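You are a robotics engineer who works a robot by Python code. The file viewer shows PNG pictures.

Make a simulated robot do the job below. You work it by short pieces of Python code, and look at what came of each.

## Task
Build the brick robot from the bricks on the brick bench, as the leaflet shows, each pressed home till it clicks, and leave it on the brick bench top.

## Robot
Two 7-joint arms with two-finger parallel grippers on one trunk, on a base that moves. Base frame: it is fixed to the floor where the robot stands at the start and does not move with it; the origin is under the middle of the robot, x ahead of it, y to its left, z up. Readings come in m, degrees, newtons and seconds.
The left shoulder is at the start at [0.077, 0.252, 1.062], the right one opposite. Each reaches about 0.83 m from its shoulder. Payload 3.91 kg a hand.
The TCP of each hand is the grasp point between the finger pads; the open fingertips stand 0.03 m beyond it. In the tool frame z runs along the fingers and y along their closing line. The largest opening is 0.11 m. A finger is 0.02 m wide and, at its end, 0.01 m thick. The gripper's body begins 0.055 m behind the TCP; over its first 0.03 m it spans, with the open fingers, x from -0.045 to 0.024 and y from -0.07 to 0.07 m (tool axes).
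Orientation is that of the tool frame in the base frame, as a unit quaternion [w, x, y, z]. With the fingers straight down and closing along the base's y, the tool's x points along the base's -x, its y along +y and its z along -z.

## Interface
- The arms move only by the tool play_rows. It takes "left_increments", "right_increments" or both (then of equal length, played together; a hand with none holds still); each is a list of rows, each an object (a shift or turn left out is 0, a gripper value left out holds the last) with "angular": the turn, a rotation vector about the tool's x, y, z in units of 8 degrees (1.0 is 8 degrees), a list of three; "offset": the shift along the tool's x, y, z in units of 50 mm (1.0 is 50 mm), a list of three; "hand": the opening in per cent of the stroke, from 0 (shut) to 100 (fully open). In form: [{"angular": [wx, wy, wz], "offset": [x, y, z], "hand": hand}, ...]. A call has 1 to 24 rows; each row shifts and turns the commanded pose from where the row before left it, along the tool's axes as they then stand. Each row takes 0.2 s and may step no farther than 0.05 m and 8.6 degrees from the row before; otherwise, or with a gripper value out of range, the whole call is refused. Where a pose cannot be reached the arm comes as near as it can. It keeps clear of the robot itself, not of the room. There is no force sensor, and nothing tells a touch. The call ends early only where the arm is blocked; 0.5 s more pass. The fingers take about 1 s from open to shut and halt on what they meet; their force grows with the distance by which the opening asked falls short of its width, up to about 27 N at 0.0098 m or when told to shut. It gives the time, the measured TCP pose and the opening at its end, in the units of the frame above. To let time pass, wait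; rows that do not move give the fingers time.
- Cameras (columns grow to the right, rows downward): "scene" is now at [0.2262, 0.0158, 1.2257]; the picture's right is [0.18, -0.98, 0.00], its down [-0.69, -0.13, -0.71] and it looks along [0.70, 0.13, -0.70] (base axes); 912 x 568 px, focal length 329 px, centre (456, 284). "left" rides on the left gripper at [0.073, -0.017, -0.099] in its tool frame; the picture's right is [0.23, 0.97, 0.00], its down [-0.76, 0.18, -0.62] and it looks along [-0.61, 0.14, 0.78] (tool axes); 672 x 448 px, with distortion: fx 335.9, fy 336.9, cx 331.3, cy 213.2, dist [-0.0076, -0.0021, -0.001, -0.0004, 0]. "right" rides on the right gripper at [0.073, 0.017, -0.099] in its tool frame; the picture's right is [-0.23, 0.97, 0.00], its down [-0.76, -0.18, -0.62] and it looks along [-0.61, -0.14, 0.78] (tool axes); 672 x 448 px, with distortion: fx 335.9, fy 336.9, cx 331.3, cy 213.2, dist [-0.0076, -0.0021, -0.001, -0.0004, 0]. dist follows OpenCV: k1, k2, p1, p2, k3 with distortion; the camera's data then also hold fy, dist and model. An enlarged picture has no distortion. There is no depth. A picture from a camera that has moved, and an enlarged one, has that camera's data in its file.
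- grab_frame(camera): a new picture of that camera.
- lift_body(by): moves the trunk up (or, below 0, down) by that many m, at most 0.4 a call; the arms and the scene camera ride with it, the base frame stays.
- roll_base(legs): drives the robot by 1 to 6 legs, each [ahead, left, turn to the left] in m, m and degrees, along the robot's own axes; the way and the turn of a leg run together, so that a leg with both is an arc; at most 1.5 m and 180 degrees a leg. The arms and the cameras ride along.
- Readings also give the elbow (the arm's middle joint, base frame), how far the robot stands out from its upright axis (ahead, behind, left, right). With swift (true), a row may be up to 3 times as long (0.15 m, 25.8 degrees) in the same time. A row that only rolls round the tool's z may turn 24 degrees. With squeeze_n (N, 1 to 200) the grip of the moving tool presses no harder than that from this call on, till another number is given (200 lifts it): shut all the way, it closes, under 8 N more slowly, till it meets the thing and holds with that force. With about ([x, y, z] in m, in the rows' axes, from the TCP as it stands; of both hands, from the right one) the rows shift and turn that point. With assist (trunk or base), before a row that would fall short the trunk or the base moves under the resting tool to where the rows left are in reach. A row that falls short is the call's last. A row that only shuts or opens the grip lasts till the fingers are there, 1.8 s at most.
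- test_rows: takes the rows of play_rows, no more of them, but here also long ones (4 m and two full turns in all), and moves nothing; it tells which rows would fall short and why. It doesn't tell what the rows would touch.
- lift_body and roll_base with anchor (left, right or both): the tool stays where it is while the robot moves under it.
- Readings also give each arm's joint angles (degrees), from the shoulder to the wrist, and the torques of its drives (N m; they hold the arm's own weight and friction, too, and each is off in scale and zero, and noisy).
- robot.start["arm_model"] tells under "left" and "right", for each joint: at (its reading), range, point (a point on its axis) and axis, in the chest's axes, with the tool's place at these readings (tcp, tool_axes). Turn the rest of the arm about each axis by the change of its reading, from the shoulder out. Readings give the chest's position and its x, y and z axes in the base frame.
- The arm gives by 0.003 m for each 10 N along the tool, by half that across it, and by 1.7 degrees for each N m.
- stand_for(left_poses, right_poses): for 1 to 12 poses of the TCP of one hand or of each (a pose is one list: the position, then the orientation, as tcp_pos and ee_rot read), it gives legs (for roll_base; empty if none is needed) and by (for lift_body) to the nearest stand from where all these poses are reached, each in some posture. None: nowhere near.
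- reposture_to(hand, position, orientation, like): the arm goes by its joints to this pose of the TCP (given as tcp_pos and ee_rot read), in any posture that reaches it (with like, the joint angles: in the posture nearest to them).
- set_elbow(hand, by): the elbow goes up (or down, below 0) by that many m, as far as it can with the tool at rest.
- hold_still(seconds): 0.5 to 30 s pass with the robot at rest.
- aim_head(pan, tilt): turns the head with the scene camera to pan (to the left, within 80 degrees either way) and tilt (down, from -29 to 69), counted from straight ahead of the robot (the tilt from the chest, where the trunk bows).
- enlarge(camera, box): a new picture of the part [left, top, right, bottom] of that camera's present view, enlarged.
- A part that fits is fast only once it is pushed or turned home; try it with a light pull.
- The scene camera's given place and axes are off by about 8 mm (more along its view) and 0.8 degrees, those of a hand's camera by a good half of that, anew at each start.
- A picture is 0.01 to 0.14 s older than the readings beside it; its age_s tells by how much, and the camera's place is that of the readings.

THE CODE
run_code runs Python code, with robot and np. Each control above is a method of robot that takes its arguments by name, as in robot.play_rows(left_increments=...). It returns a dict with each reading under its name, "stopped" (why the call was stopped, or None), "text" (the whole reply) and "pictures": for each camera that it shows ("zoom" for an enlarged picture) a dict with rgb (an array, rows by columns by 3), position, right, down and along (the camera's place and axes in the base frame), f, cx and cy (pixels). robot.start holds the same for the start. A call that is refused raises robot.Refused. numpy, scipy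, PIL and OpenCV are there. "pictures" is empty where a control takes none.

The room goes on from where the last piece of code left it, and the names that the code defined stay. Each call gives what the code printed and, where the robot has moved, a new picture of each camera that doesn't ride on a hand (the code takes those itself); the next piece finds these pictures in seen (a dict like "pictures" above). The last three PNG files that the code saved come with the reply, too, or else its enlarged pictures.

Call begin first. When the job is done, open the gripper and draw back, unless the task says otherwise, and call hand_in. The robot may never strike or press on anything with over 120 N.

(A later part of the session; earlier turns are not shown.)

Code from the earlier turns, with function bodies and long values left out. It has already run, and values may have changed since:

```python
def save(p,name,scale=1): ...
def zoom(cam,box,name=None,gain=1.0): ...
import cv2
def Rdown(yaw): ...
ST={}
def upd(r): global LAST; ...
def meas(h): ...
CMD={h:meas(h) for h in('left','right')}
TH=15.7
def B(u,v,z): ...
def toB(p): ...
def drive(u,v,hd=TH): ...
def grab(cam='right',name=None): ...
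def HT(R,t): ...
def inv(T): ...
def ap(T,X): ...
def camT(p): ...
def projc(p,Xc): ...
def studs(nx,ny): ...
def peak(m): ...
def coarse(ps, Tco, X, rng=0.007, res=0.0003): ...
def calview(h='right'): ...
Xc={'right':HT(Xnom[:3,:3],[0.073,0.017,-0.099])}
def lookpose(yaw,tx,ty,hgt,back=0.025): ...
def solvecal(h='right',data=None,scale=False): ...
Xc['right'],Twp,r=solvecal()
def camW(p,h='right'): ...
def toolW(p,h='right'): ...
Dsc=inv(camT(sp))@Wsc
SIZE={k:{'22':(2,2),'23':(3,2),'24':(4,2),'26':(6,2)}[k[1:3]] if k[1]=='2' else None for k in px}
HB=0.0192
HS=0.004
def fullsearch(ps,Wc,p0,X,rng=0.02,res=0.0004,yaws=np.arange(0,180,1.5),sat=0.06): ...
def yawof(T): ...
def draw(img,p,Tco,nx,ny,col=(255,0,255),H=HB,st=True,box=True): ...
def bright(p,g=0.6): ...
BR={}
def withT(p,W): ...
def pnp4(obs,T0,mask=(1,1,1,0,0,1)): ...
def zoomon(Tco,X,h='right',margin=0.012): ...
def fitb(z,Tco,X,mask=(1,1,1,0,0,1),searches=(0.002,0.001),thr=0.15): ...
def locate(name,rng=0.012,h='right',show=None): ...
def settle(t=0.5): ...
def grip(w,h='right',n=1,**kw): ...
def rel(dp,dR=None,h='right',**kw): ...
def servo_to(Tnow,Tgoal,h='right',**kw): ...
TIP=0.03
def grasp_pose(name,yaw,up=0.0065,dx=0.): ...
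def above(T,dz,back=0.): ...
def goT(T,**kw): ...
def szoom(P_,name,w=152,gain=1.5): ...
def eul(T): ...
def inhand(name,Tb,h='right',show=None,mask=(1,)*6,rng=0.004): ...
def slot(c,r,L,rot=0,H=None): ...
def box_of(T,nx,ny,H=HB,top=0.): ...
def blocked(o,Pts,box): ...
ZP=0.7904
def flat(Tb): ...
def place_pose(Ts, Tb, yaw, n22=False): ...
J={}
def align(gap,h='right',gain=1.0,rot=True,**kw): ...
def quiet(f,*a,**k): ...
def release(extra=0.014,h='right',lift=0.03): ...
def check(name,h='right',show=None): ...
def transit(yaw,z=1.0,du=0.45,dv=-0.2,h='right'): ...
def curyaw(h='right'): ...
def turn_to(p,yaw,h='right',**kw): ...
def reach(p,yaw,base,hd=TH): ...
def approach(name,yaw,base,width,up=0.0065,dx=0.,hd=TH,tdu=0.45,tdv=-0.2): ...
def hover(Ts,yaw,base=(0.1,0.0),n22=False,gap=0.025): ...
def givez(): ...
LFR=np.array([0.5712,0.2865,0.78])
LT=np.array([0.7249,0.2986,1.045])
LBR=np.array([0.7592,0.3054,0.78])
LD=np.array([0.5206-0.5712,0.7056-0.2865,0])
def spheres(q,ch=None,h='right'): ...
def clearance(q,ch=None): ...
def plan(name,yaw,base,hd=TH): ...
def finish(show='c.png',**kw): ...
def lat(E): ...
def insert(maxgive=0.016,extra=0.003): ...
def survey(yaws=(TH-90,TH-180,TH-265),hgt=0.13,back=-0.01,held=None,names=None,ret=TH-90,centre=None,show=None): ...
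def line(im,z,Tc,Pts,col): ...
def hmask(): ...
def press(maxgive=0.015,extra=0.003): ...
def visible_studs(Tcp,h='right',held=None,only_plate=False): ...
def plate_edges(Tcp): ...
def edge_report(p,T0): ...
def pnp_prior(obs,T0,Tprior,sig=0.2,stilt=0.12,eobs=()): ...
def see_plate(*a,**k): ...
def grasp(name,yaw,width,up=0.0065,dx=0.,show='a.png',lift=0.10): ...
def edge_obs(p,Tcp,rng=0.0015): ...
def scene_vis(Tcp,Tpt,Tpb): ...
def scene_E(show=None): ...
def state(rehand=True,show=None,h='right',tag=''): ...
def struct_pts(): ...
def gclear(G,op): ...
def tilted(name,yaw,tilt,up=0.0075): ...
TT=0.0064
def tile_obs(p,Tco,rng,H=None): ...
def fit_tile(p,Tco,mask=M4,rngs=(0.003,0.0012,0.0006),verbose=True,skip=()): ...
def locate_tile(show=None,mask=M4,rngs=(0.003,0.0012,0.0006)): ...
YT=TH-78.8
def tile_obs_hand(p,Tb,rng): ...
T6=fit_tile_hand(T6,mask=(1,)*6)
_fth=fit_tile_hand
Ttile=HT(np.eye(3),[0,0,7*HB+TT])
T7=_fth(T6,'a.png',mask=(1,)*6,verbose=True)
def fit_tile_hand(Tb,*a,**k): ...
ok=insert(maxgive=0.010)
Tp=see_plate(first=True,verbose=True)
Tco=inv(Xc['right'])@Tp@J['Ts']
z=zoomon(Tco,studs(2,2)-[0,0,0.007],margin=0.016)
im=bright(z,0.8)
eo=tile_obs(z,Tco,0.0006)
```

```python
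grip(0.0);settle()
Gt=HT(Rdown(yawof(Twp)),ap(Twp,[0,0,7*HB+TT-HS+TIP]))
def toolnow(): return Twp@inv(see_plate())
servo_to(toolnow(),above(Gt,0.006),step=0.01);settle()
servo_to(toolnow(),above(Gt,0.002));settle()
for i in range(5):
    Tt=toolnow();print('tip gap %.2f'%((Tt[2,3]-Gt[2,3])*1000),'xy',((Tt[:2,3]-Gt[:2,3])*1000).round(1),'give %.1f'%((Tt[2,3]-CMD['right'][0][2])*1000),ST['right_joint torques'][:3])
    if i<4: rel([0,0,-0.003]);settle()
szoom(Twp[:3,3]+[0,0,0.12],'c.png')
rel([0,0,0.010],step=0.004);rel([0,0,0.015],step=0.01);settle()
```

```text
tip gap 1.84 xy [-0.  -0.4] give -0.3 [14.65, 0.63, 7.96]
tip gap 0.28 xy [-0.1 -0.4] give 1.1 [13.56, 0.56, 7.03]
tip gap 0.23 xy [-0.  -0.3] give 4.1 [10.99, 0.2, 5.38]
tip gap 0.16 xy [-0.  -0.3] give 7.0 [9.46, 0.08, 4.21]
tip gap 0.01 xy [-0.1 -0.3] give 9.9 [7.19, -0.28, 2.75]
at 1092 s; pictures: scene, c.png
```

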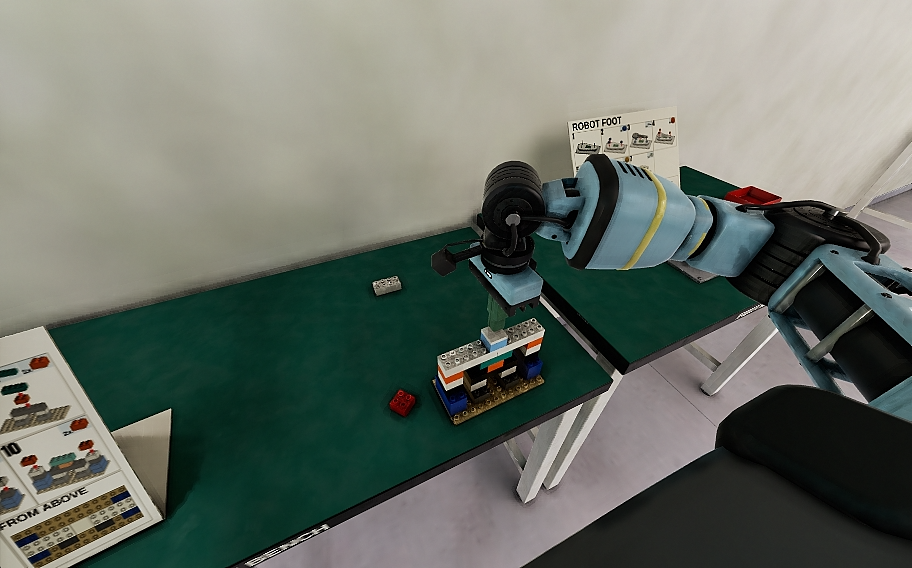

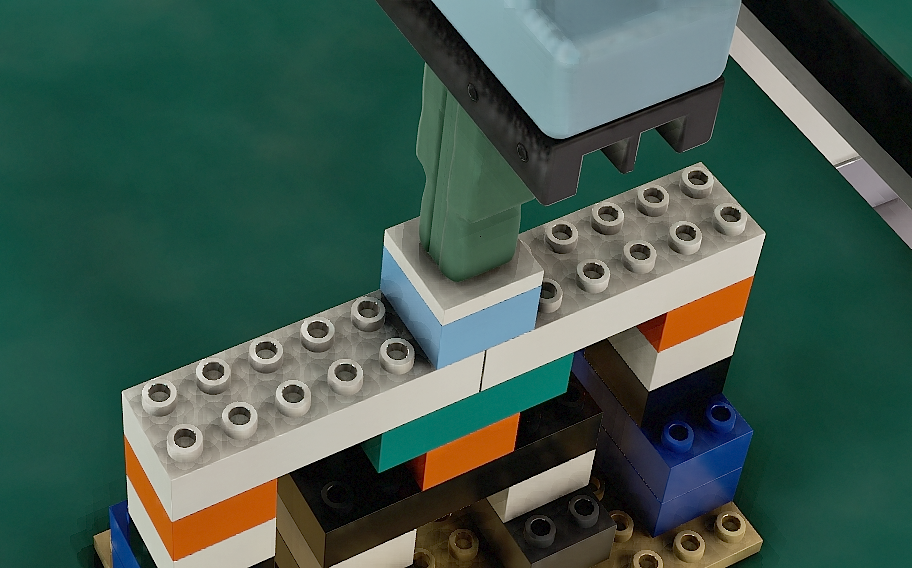

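```python
grip(0.05);settle()
Gp=above(Gt,-0.0050)
servo_to(toolnow(),above(Gp,0.003),step=0.01);settle()
for i in range(4):
    Tt=toolnow();d=Gp[:3,3]-Tt[:3,3];print((d*1000).round(2))
    if np.abs(d).max()<0.0006: break
    rel(d*0.75);settle()
grip(0.036);grip(0.0);settle();print(ST['right_opening'])
Ta=see_plate();za=ST['right_tcp_pos'][2];szoom(Twp[:3,3]+[0,0,0.06],'a.png',w=180)
rel([0,0,0.004],step=0.002);settle(1.0)
ZPsave=ZP;Tw0=Twp.copy();Twp=HT(np.eye(3),[0,0,0.003])@Twp;Tb_=see_plate();Twp=Tw0
print('tool rose %.1f mm; plate relative to hand moved'%((ST['right_tcp_pos'][2]-za)*1000),((Tb_[:3,3]-Ta[:3,3])*1000).round(2),eul(inv(Ta)@Tb_).round(2))
szoom(Twp[:3,3]+[0,0,0.06],'b.png',w=180)
rel([0,0,-0.004],step=0.001);settle()
grip(0.035);grip(0.055);settle();rel([0,0,0.04],step=0.012);settle()
szoom(Twp[:3,3]+[0,0,0.06],'c.png',w=180);
```

```text
[ 0.57 -0.61 -2.28]
[-0.46 -0.48 -0.84]
[-0.26  0.58  0.21]
0.0307
tool rose 3.6 mm; plate relative to hand moved [-0.01  0.07  0.02] [0.02 0.   0.  ]
at 1105 s; pictures: scene, a.png, b.png, c.png
```

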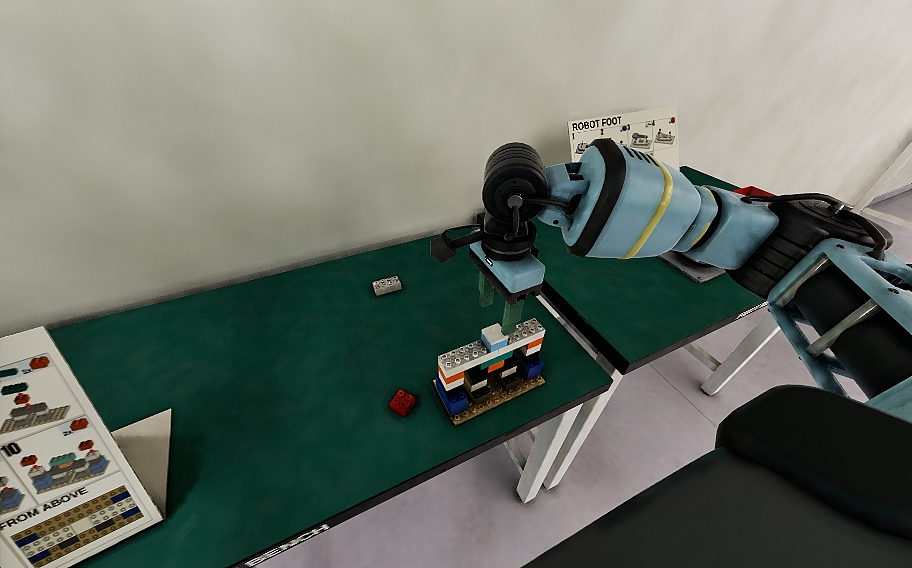

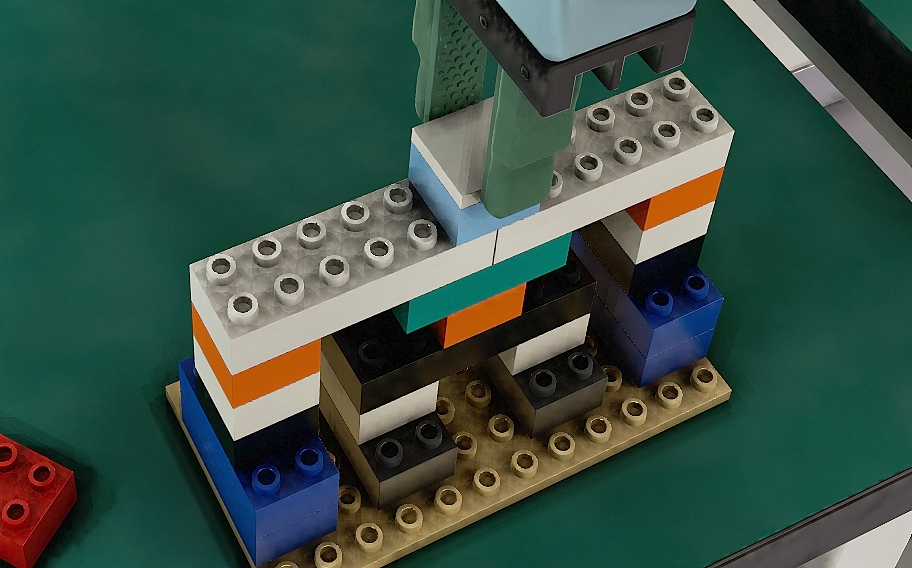

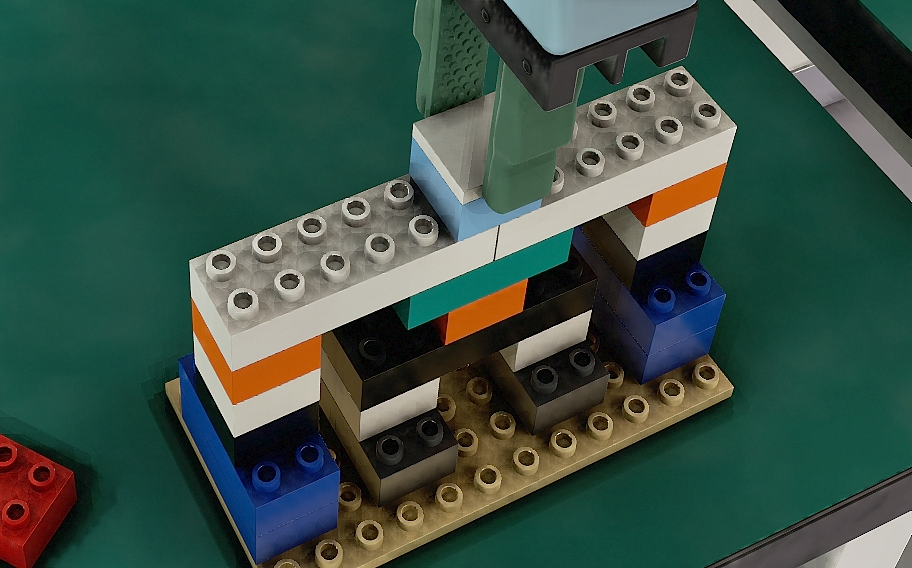

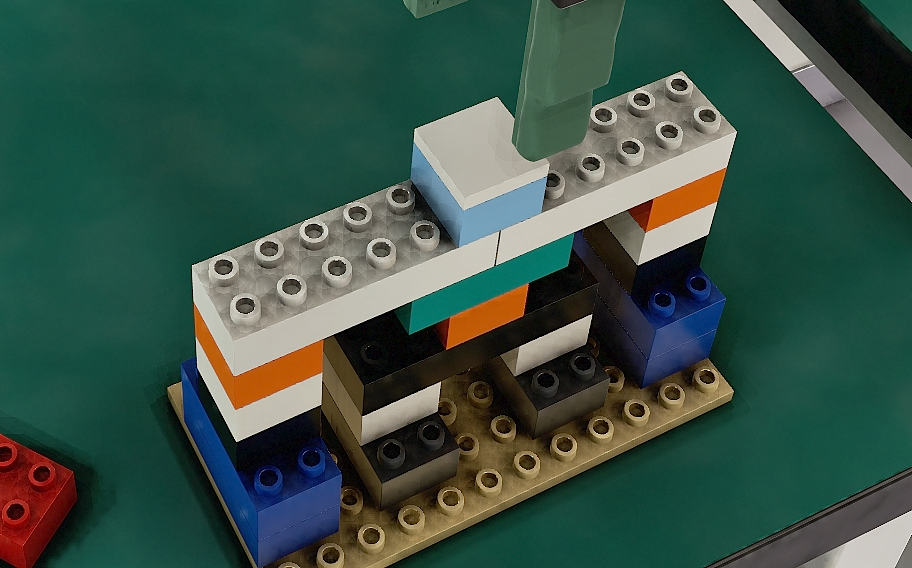

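```python
grip(0.11);rel([0,0,0.06]);turn_to(B(0.52,-0.38,1.08),TH-45)
drive(-0.08,-0.12)
upd(robot.aim_head(pan=-5,tilt=22));settle()
szoom(Twp[:3,3]+[0,0,0.065],'a.png',w=152)
upd(robot.aim_head(pan=35,tilt=22));settle()
szoom(B(0.58,0.44,0.825),'b.png',w=152)
upd(robot.aim_head(pan=10,tilt=25));settle()
sp=grab('scene');Wc=camT(sp)@Dsc
for k in('red','w24'):
    u=projc(sp,ap(inv(Wc),BR[k][:3,3]));z=zoom('scene',[int(u[0]-76),int(u[1]-47),int(u[0]+76),int(u[1]+47)])
    T,sc=fullsearch([z],Wc,BR[k][:3,3],studs(*SIZE[k]),rng=0.02,yaws=yawof(BR[k])+np.arange(-20,20,1.));print(k,((T[:3,3]-BR[k][:3,3])*1000).round(1),round(yawof(T)-yawof(BR[k]),1),round(sc,2))
im=sp['rgb'].copy()
for P_ in(LFR,LT,LBR,LFR+LD): u=projc(sp,ap(inv(Wc),B(*P_)));cv2.circle(im,(int(u[0]),int(u[1])),3,(255,0,255),1)
save(im,'c.png');print(toB(Twp[:3,3]),yawof(Twp),ST['right_opening'],ST['left_opening'],toB(meas('right')[0]))
```

```text
base [-0.0843 -0.1164] 16.3
red [-0.8 -0.4  0. ] 0.0 0.92
w24 [-0.4 -0.4  0. ] 1.0 0.9
[ 0.5764 -0.2388  0.7904] -71.84929749574106 0.11 0.1103 [ 0.3342 -0.4942  1.0791]
at 1116 s; pictures: scene, a.png, b.png, c.png
```

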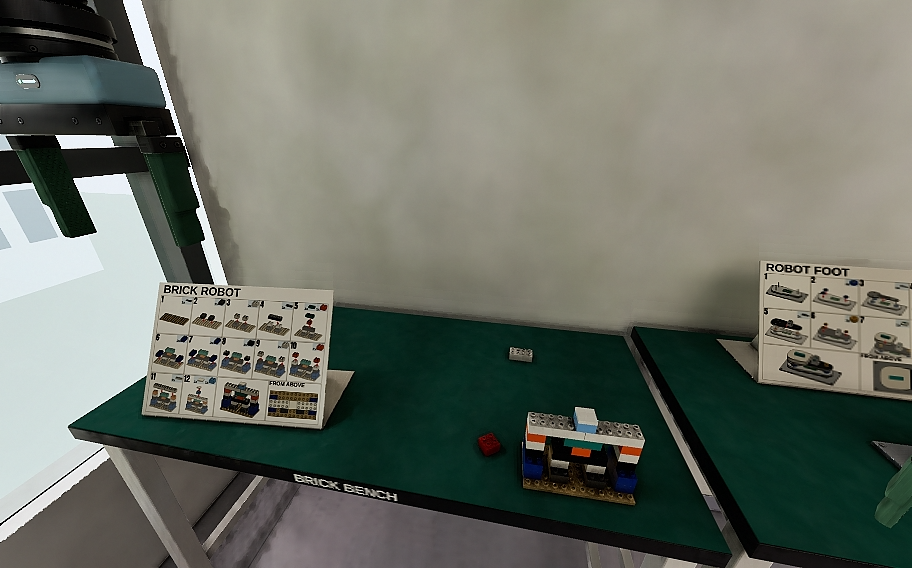

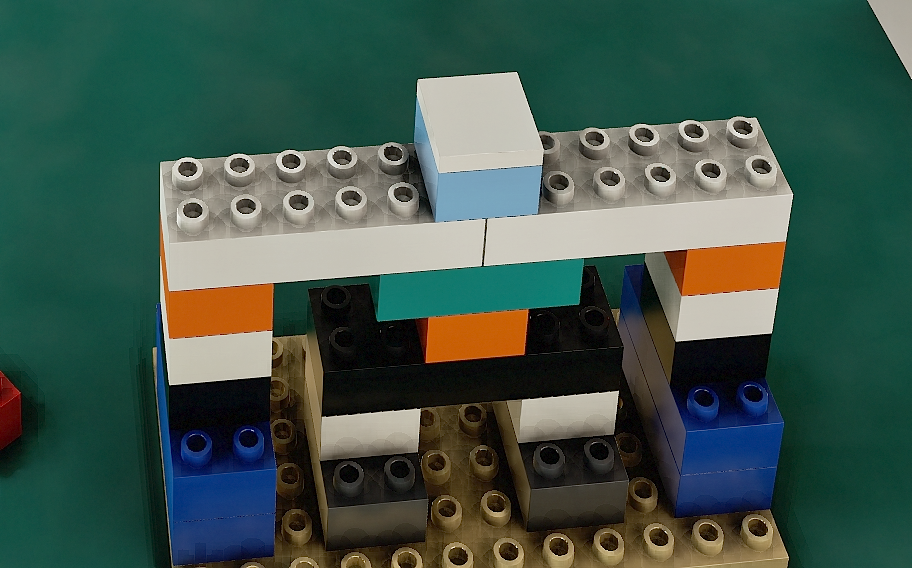

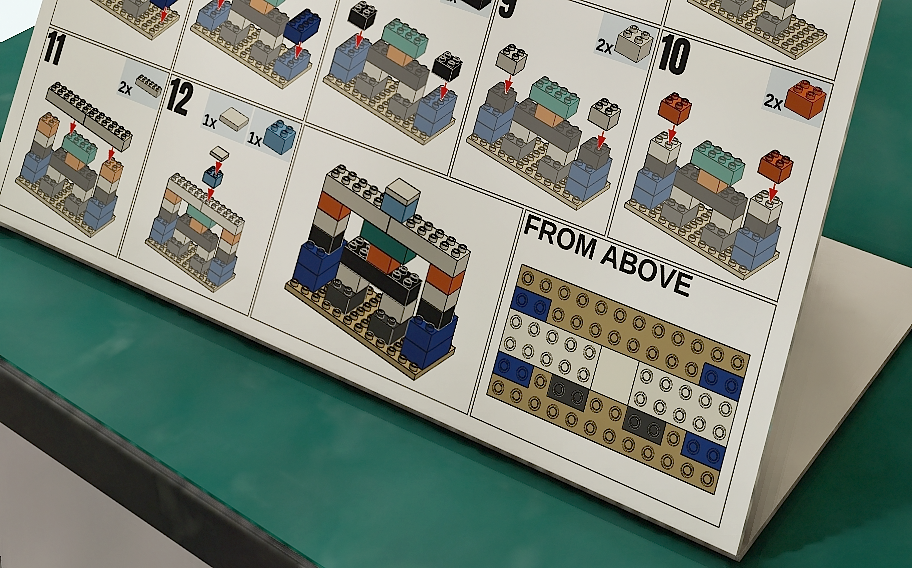

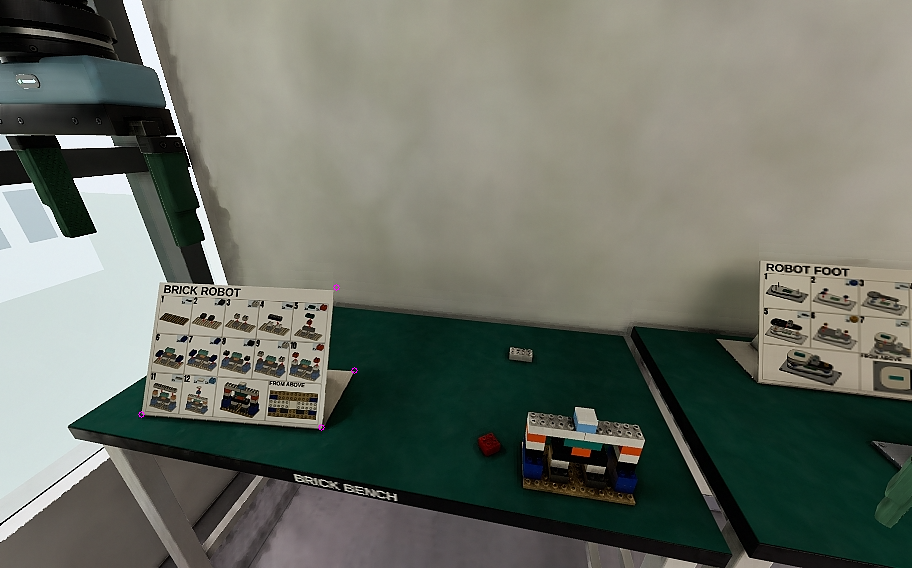

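Request:
hand_in()

```text
Handed in.
```

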